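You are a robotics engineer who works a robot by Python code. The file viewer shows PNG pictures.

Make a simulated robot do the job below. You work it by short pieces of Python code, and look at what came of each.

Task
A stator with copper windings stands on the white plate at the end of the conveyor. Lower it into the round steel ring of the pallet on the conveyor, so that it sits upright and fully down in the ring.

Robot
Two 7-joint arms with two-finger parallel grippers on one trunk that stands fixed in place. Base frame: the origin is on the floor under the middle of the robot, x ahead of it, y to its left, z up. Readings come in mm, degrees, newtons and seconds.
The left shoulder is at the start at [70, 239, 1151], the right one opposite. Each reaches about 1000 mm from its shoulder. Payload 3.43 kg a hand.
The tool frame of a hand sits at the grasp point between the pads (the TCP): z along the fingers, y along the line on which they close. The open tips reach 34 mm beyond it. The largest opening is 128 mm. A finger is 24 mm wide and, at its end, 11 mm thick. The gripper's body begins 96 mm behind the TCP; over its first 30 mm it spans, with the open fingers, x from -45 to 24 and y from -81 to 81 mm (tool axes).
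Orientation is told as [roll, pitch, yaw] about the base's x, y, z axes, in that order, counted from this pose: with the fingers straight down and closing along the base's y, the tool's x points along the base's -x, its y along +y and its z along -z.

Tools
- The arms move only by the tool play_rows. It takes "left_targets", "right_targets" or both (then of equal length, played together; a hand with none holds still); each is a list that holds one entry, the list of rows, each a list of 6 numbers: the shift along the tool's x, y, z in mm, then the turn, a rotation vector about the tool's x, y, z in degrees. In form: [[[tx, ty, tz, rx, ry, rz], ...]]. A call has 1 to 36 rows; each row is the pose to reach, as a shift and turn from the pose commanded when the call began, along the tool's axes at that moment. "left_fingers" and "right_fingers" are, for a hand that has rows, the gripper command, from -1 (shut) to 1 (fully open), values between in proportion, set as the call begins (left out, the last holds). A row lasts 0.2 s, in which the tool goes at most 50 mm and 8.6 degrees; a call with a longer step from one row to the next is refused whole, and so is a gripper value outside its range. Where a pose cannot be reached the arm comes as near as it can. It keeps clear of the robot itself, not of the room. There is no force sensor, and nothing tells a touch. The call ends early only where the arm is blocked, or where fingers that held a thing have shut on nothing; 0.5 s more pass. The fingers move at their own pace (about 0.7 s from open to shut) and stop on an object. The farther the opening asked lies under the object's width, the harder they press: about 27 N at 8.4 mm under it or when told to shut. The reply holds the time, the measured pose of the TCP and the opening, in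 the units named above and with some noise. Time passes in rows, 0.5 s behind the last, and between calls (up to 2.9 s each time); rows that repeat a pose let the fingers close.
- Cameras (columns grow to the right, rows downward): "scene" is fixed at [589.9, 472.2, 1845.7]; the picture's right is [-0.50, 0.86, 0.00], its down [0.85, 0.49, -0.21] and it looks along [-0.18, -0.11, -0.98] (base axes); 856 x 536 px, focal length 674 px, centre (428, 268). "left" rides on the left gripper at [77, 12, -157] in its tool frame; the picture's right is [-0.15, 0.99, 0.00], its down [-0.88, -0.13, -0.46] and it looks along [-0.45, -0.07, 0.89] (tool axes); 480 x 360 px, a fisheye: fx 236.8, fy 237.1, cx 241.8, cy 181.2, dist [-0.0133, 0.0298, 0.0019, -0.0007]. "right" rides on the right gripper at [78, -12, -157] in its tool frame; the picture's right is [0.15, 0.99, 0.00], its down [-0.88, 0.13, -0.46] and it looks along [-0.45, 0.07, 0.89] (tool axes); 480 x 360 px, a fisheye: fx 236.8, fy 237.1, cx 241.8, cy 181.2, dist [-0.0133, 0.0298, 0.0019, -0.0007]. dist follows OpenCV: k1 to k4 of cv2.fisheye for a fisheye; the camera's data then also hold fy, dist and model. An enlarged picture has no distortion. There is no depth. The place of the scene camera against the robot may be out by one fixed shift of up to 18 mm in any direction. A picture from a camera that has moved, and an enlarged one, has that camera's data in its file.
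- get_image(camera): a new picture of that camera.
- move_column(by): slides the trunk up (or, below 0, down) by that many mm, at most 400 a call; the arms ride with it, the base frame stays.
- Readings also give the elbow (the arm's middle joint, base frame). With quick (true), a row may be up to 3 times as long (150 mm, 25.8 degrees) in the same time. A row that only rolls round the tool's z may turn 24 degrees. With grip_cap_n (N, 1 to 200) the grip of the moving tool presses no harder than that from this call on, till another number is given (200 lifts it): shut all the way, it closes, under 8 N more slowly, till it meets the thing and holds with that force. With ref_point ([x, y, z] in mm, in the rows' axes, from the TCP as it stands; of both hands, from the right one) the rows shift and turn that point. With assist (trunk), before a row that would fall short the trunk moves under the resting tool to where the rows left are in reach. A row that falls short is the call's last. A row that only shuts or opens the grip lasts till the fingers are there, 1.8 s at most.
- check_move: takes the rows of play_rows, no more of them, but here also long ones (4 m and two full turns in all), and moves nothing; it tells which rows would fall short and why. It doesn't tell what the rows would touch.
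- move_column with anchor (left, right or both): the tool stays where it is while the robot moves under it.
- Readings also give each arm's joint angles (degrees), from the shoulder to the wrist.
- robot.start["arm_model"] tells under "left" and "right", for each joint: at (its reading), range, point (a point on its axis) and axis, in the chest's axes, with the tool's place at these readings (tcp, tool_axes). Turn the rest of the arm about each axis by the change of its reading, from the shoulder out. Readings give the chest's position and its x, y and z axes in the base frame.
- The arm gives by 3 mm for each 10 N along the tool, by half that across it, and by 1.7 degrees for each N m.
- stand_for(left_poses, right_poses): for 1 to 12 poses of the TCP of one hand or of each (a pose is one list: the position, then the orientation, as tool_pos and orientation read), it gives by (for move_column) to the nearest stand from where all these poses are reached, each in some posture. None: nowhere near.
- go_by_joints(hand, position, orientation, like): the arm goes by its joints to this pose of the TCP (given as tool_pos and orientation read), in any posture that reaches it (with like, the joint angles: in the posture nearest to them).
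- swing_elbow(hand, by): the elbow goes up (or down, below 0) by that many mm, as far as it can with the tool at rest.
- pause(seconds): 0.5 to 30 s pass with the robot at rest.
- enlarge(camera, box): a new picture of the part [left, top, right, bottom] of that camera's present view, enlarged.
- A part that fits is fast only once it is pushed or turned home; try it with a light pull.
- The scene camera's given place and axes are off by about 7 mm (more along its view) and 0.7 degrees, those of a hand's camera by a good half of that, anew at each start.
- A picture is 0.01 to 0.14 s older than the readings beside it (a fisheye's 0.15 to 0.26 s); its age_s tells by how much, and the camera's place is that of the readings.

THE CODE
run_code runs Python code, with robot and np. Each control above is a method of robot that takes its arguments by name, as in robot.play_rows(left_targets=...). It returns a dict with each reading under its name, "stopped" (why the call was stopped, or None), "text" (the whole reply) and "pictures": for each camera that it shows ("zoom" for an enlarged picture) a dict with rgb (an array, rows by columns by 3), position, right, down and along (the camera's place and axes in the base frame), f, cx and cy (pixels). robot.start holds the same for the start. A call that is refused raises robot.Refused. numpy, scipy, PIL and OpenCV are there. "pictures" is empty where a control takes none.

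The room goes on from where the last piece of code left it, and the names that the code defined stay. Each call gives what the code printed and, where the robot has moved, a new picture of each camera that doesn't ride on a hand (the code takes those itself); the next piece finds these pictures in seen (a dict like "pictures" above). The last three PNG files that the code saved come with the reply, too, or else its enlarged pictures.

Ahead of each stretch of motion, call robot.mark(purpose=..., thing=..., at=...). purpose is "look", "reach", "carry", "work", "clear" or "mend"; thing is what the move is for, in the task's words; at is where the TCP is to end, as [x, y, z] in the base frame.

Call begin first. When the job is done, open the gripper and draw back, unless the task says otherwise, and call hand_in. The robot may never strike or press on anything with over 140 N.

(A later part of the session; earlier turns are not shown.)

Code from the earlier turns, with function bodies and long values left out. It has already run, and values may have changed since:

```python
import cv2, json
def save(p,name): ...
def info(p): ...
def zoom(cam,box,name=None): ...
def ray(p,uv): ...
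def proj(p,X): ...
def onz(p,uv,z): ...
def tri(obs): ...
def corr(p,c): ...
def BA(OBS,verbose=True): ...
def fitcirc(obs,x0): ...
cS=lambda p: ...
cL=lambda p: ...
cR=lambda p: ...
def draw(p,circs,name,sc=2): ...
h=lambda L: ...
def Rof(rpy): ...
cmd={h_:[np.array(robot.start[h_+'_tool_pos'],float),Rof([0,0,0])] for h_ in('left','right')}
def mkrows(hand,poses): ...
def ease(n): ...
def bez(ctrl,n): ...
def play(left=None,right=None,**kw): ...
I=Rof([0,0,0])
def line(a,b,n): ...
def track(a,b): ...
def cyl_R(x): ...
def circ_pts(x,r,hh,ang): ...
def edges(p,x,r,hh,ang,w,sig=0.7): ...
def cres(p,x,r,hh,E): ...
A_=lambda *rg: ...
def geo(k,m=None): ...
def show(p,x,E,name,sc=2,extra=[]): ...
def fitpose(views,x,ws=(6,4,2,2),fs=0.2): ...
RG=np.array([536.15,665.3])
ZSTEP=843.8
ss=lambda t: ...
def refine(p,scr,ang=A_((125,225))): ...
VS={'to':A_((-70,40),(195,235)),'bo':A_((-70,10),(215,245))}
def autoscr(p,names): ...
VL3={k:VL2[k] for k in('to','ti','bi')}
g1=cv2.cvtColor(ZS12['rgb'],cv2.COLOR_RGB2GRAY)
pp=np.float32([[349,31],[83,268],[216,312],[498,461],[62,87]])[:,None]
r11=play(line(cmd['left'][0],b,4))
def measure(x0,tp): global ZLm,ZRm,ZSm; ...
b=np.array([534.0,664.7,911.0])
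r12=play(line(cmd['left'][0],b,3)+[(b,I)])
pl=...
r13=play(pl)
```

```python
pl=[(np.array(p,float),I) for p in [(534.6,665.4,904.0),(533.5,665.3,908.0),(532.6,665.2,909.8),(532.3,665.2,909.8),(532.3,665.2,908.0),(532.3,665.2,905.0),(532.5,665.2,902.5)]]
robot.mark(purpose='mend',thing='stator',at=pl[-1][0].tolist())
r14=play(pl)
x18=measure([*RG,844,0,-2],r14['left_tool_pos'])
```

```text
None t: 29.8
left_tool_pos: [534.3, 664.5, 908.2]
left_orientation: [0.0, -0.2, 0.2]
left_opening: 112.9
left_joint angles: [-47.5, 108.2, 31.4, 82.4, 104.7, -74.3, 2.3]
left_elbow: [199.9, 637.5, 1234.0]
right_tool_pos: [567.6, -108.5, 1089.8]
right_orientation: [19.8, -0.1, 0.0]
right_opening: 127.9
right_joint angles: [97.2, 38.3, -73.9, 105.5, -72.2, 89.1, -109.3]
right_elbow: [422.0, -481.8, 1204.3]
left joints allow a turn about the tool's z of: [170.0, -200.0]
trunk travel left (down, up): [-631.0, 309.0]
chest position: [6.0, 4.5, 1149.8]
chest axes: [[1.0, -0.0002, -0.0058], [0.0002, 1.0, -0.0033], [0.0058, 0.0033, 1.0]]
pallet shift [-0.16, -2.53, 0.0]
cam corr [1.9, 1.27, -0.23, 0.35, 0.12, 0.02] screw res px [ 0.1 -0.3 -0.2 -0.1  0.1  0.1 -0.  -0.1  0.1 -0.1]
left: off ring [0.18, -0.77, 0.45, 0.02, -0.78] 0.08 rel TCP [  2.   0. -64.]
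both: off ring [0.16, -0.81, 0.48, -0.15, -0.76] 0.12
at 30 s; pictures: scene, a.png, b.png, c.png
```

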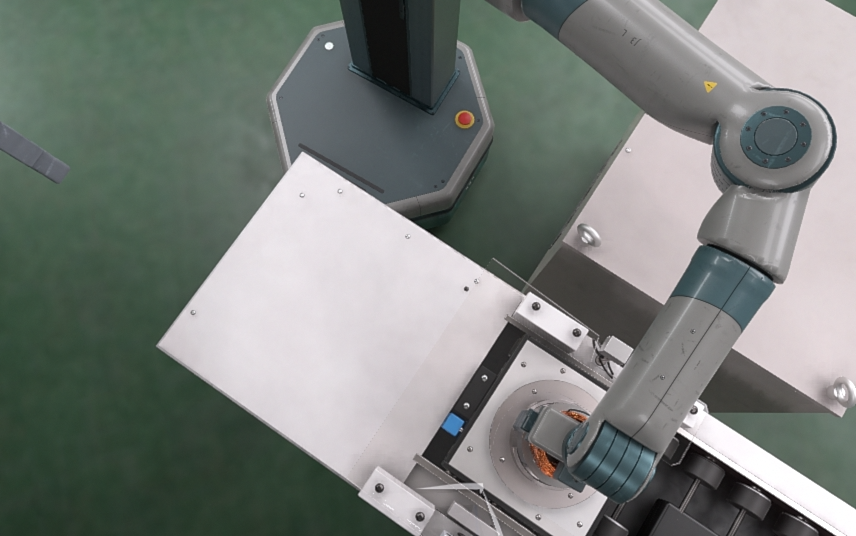

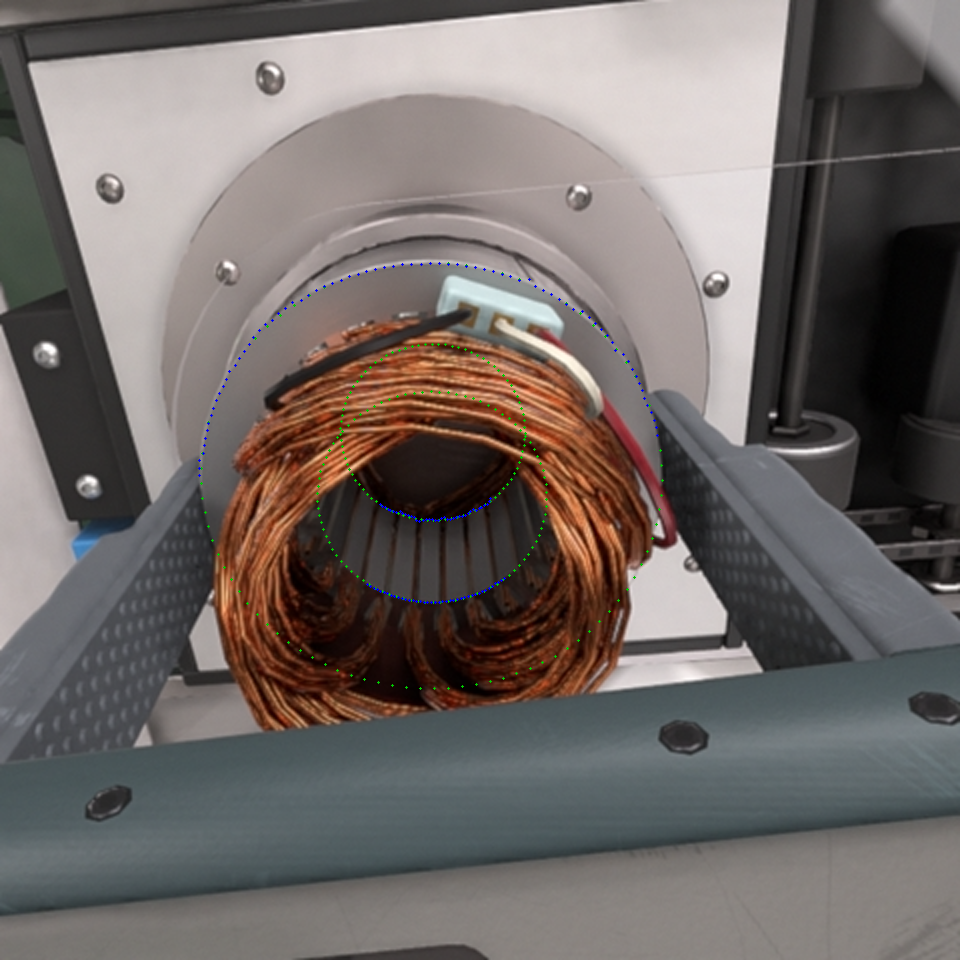

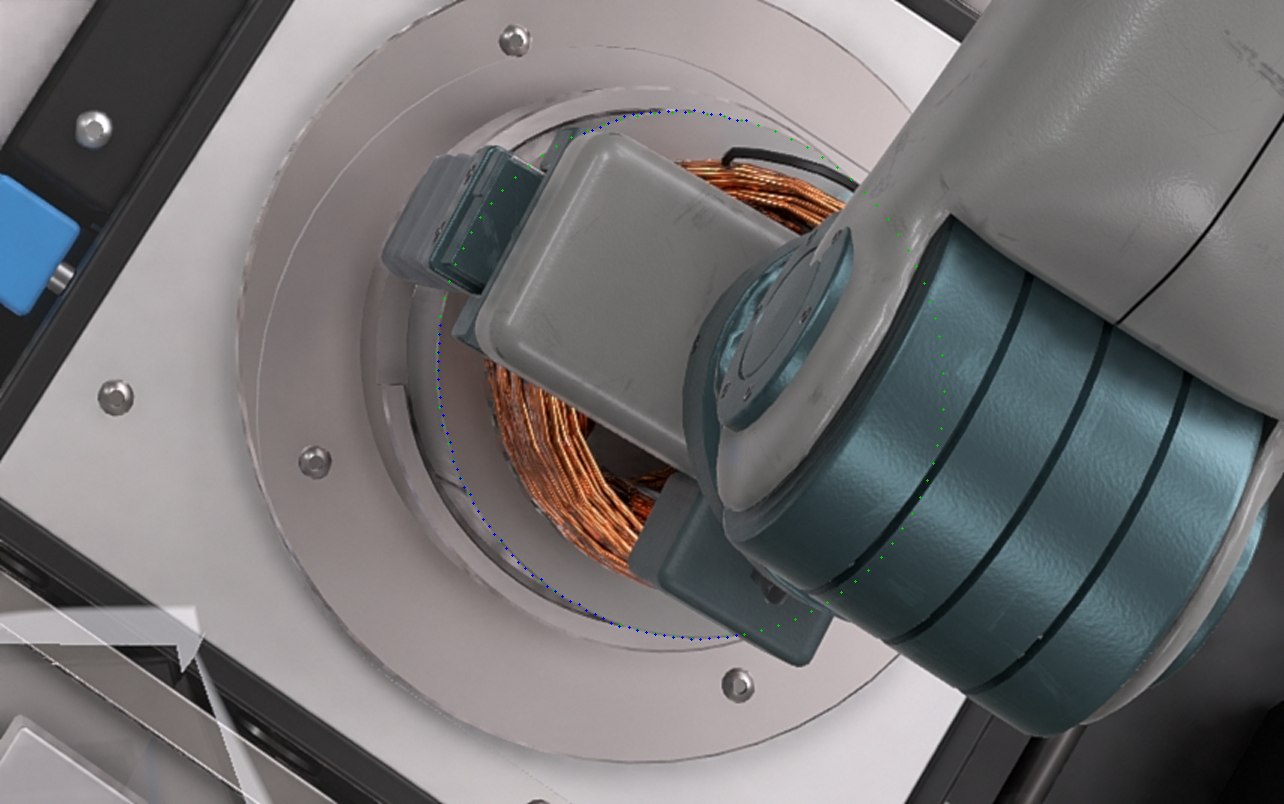

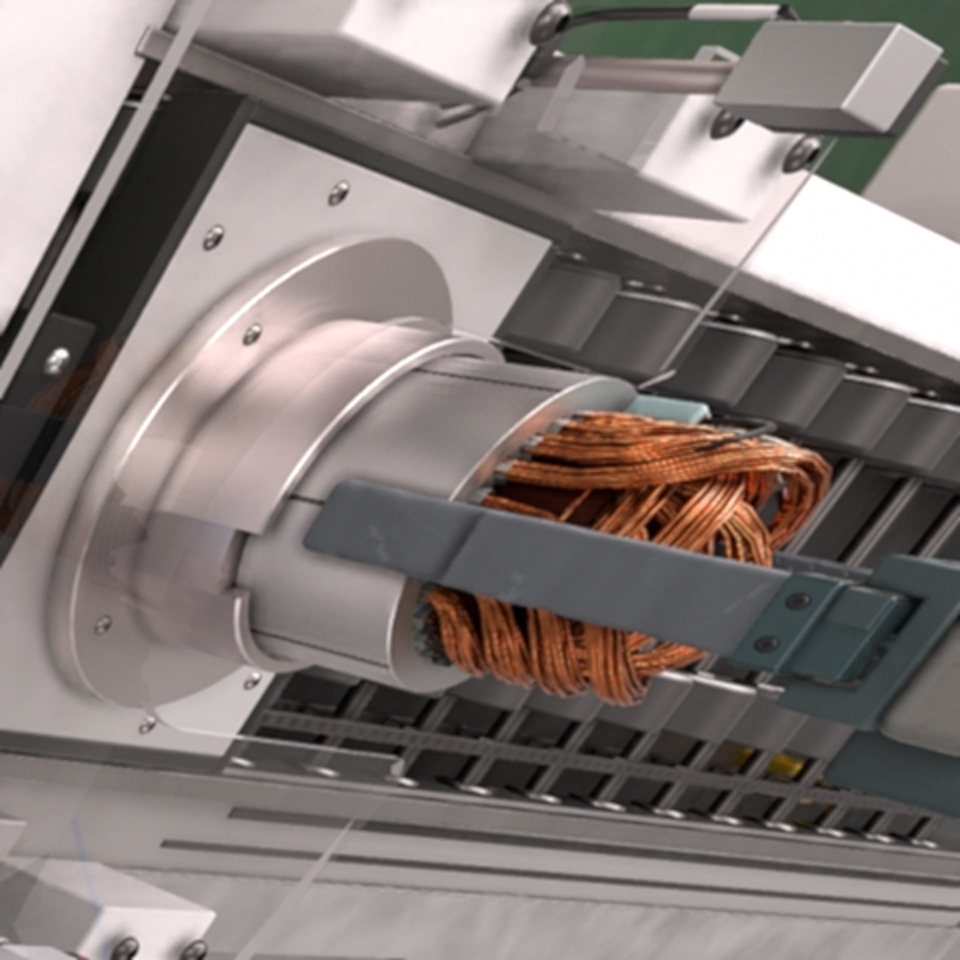

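```python
b=np.array([535.0,665.2,900.0])
robot.mark(purpose='work',thing='stator',at=b.tolist())
r15=play(line(cmd['left'][0],b,2))
x19=measure([*RG,843.8,0,-0.3],r15['left_tool_pos'])
if abs(x19[2]-ZSTEP)<1.5 and np.hypot(*x19[3:])<1:
    e_=np.array([535.0,664.0,1060.0])
    robot.mark(purpose='clear',thing='stator',at=e_.tolist())
    r16=play([(b,I)],left_fingers=1)
    r17=play(line(b,e_,8))
    ZLf=zoom('left',[170,70,320,210]);ZSf=zoom('scene',[490,385,620,515]);ZRf=zoom('right',[400,105,460,165])
    xf,EE,m=fitpose([(cL(ZLf),{'to':A_((60,280)),'ti':A_((-60,45)),'bi':A_((-60,45))})],[536.2,662.5,843.8,0,0],ws=(8,5,3,2));print('final',np.round(xf,2).tolist(),m)
    show(cL(ZLf),xf,EE[0],'a.png');draw(ZSf,[],'b.png',1.5);draw(ZRf,[],'c.png')
```

```text
None t: 30.5
left_tool_pos: [534.1, 664.6, 908.6]
left_orientation: [0.1, -0.3, 0.1]
left_opening: 112.7
left_joint angles: [-47.7, 108.3, 31.4, 82.2, 104.8, -73.9, 2.2]
left_elbow: [199.9, 644.9, 1231.3]
right_tool_pos: [567.7, -108.9, 1090.1]
right_orientation: [19.8, -0.1, 0.0]
right_opening: 127.9
right_joint angles: [97.2, 38.3, -73.9, 105.4, -72.2, 89.1, -109.3]
right_elbow: [417.4, -481.5, 1205.9]
left joints allow a turn about the tool's z of: [170.0, -200.0]
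trunk travel left (down, up): [-631.0, 309.0]
chest position: [5.9, 2.6, 1149.5]
chest axes: [[1.0, 0.0004, -0.0045], [-0.0004, 1.0, -0.0025], [0.0045, 0.0025, 1.0]]
pallet shift [-0.15, -2.46, 0.0]
cam corr [2.0, 1.35, 0.88, 0.17, 0.36, 0.02] screw res px [ 0.  -0.1 -0.1  0.   0.1 -0.1  0.1 -0.1  0.1 -0.2]
left: off ring [-0.24, -0.4, -0.33, 0.25, 0.2] 0.08 rel TCP [  1.8   0.3 -65.1]
both: off ring [-0.55, -0.4, 0.21, 0.2, 0.17] 0.17
None t: 31.9
left_tool_pos: [534.1, 665.3, 901.3]
left_orientation: [-0.1, -0.2, 0.1]
left_opening: 127.8
left_joint angles: [-49.1, 108.5, 31.3, 81.5, 105.3, -72.8, 1.5]
left_elbow: [203.9, 639.7, 1227.6]
right_tool_pos: [567.8, -109.4, 1089.9]
right_orientation: [19.8, -0.1, 0.0]
right_opening: 127.9
right_joint angles: [97.1, 38.1, -74.0, 105.2, -72.3, 89.1, -109.3]
right_elbow: [422.3, -479.2, 1204.6]
left joints allow a turn about the tool's z of: [170.0, -200.0]
trunk travel left (down, up): [-631.0, 309.0]
chest position: [3.6, 2.0, 1149.5]
chest axes: [[1.0, 0.0, -0.0038], [0.0, 1.0, -0.0014], [0.0038, 0.0014, 1.0]]
None t: 33.9
left_tool_pos: [534.7, 663.4, 1063.1]
left_orientation: [-0.1, -0.3, 0.1]
left_opening: 127.8
left_joint angles: [-33.6, 112.4, 32.6, 77.0, 108.7, -90.7, -0.4]
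left_elbow: [192.8, 630.1, 1285.8]
right_tool_pos: [568.0, -110.4, 1089.3]
right_orientation: [19.8, -0.1, 0.0]
right_opening: 127.9
right_joint angles: [97.2, 38.1, -74.0, 105.2, -72.3, 89.2, -109.3]
right_elbow: [422.3, -479.2, 1204.6]
left joints allow a turn about the tool's z of: [170.0, -200.0]
trunk travel left (down, up): [-631.0, 309.0]
chest position: [3.6, 1.9, 1149.5]
chest axes: [[1.0, 0.0, -0.0037], [0.0, 1.0, -0.0013], [0.0037, 0.0013, 1.0]]
left (480, 480, 3) {'position': [454.6, 674.8, 1218.0], 'right': [0.1443, 0.9895, -0.0019], 'down': [0.8791, -0.1273, 0.4592], 'along': [0.4542, -0.068, -0.8883], 'f': 674.1, 'cx': 228.7, 'cy': 375.4, 'age_s': 0.223}
scene (536, 856, 3) {'position': [589.9, 472.2, 1845.7], 'right': [-0.5027, 0.8645, 0.0], 'down': [0.8452, 0.4915, -0.2098], 'along': [-0.1814, -0.1055, -0.9777], 'f': 2777.8, 'cx': -95.6, 'cy': -482.4, 'age_s': 0.022}
right (480, 480, 3) {'position': [491.9, -173.5, 1231.1], 'right': [-0.1467, 0.9307, 0.3351], 'down': [0.8794, -0.0323, 0.475], 'along': [0.4529, 0.3644, -0.8138], 'f': 849.8, 'cx': -672.1, 'cy': 475.0, 'age_s': 0.223}
final [534.53, 662.03, 844.48, -0.37, 0.21] 0.16571233848189237
at 34 s; pictures: scene, a.png, b.png, c.png
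```

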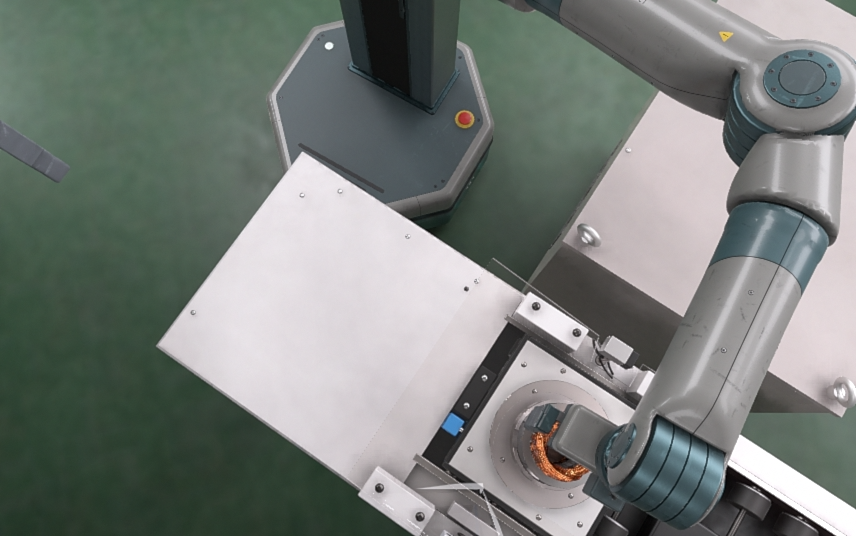

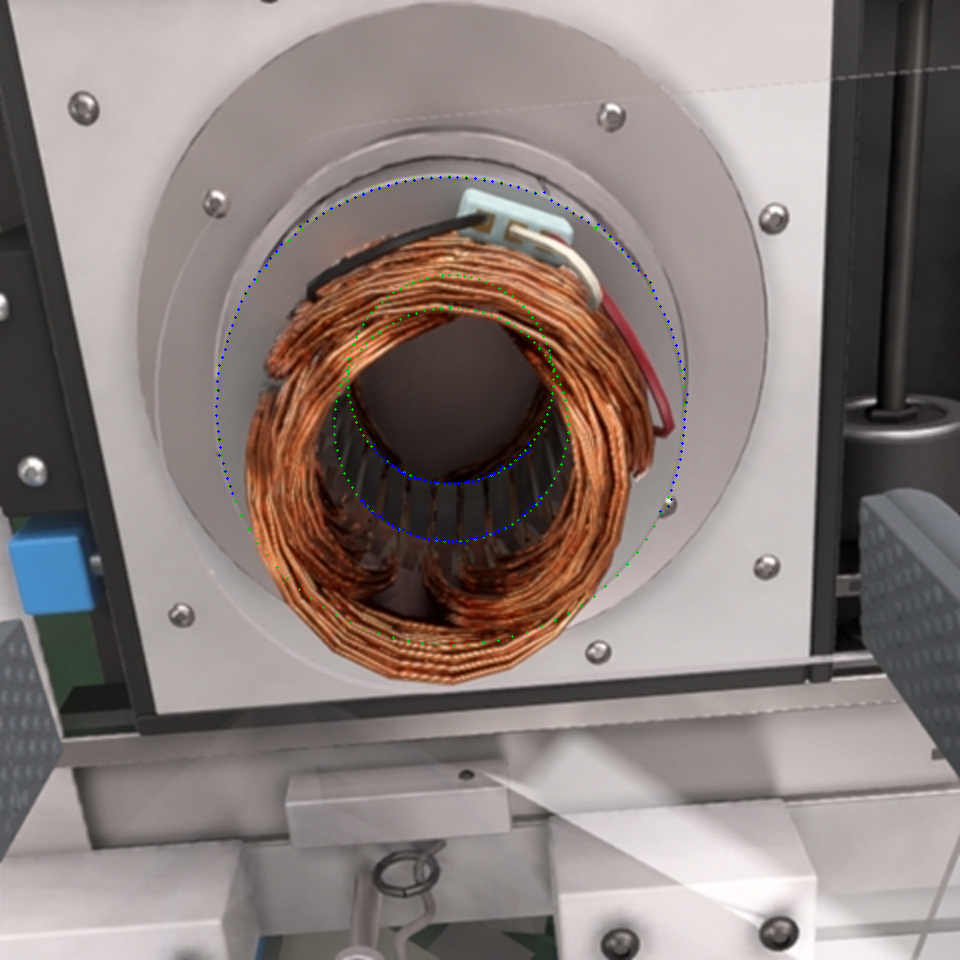

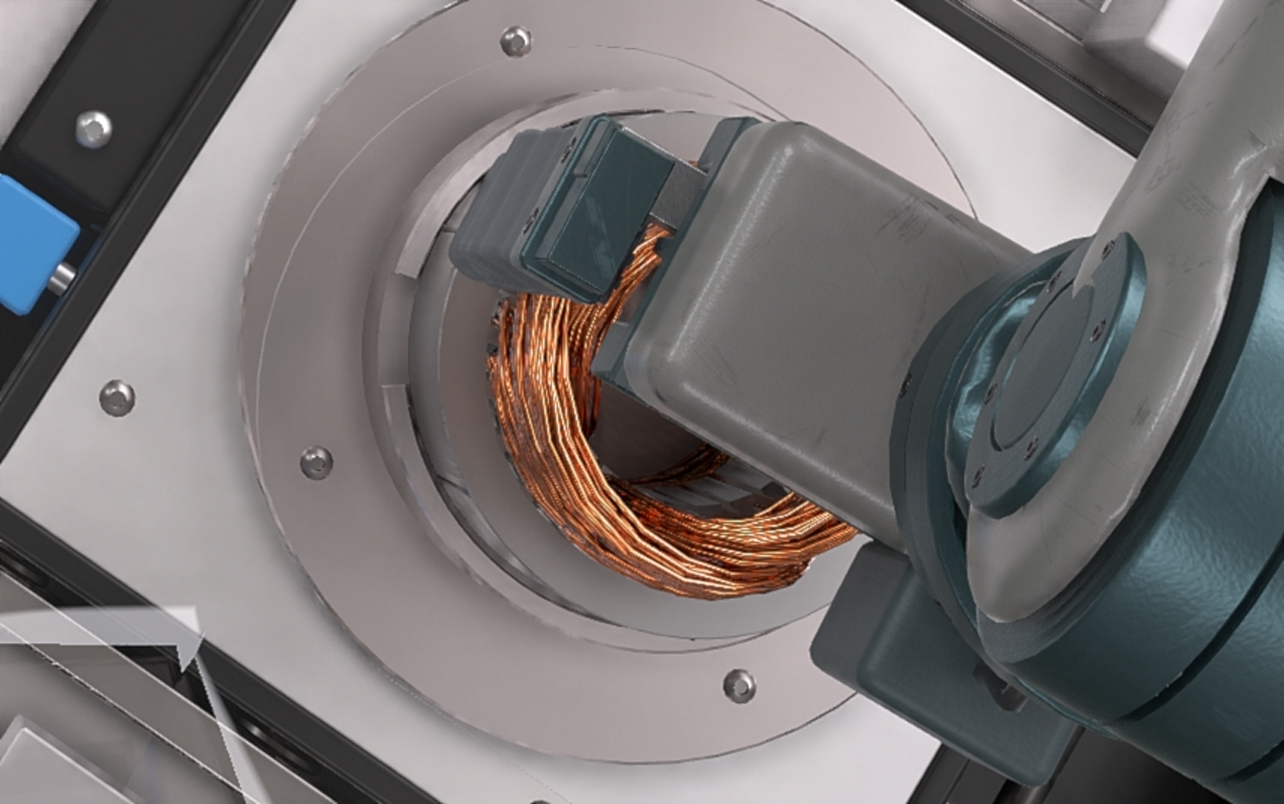

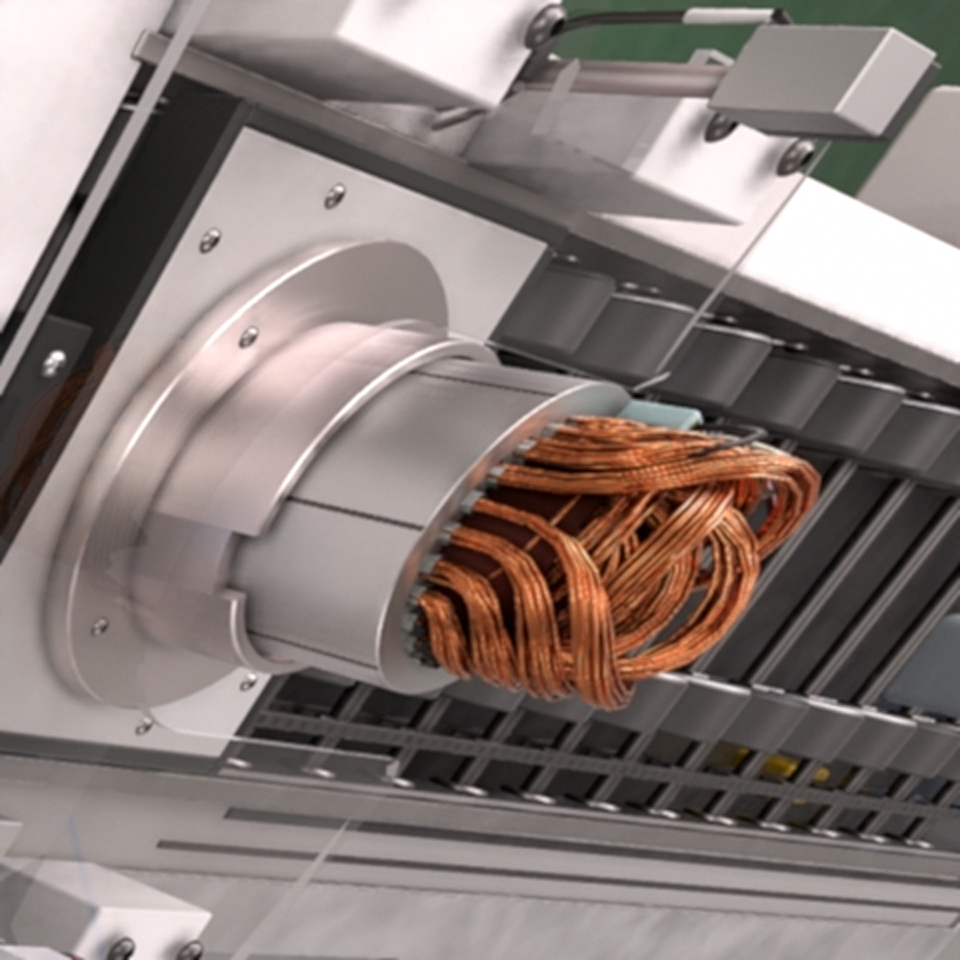

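Request:
hand_in()

```text
Handed in.
```

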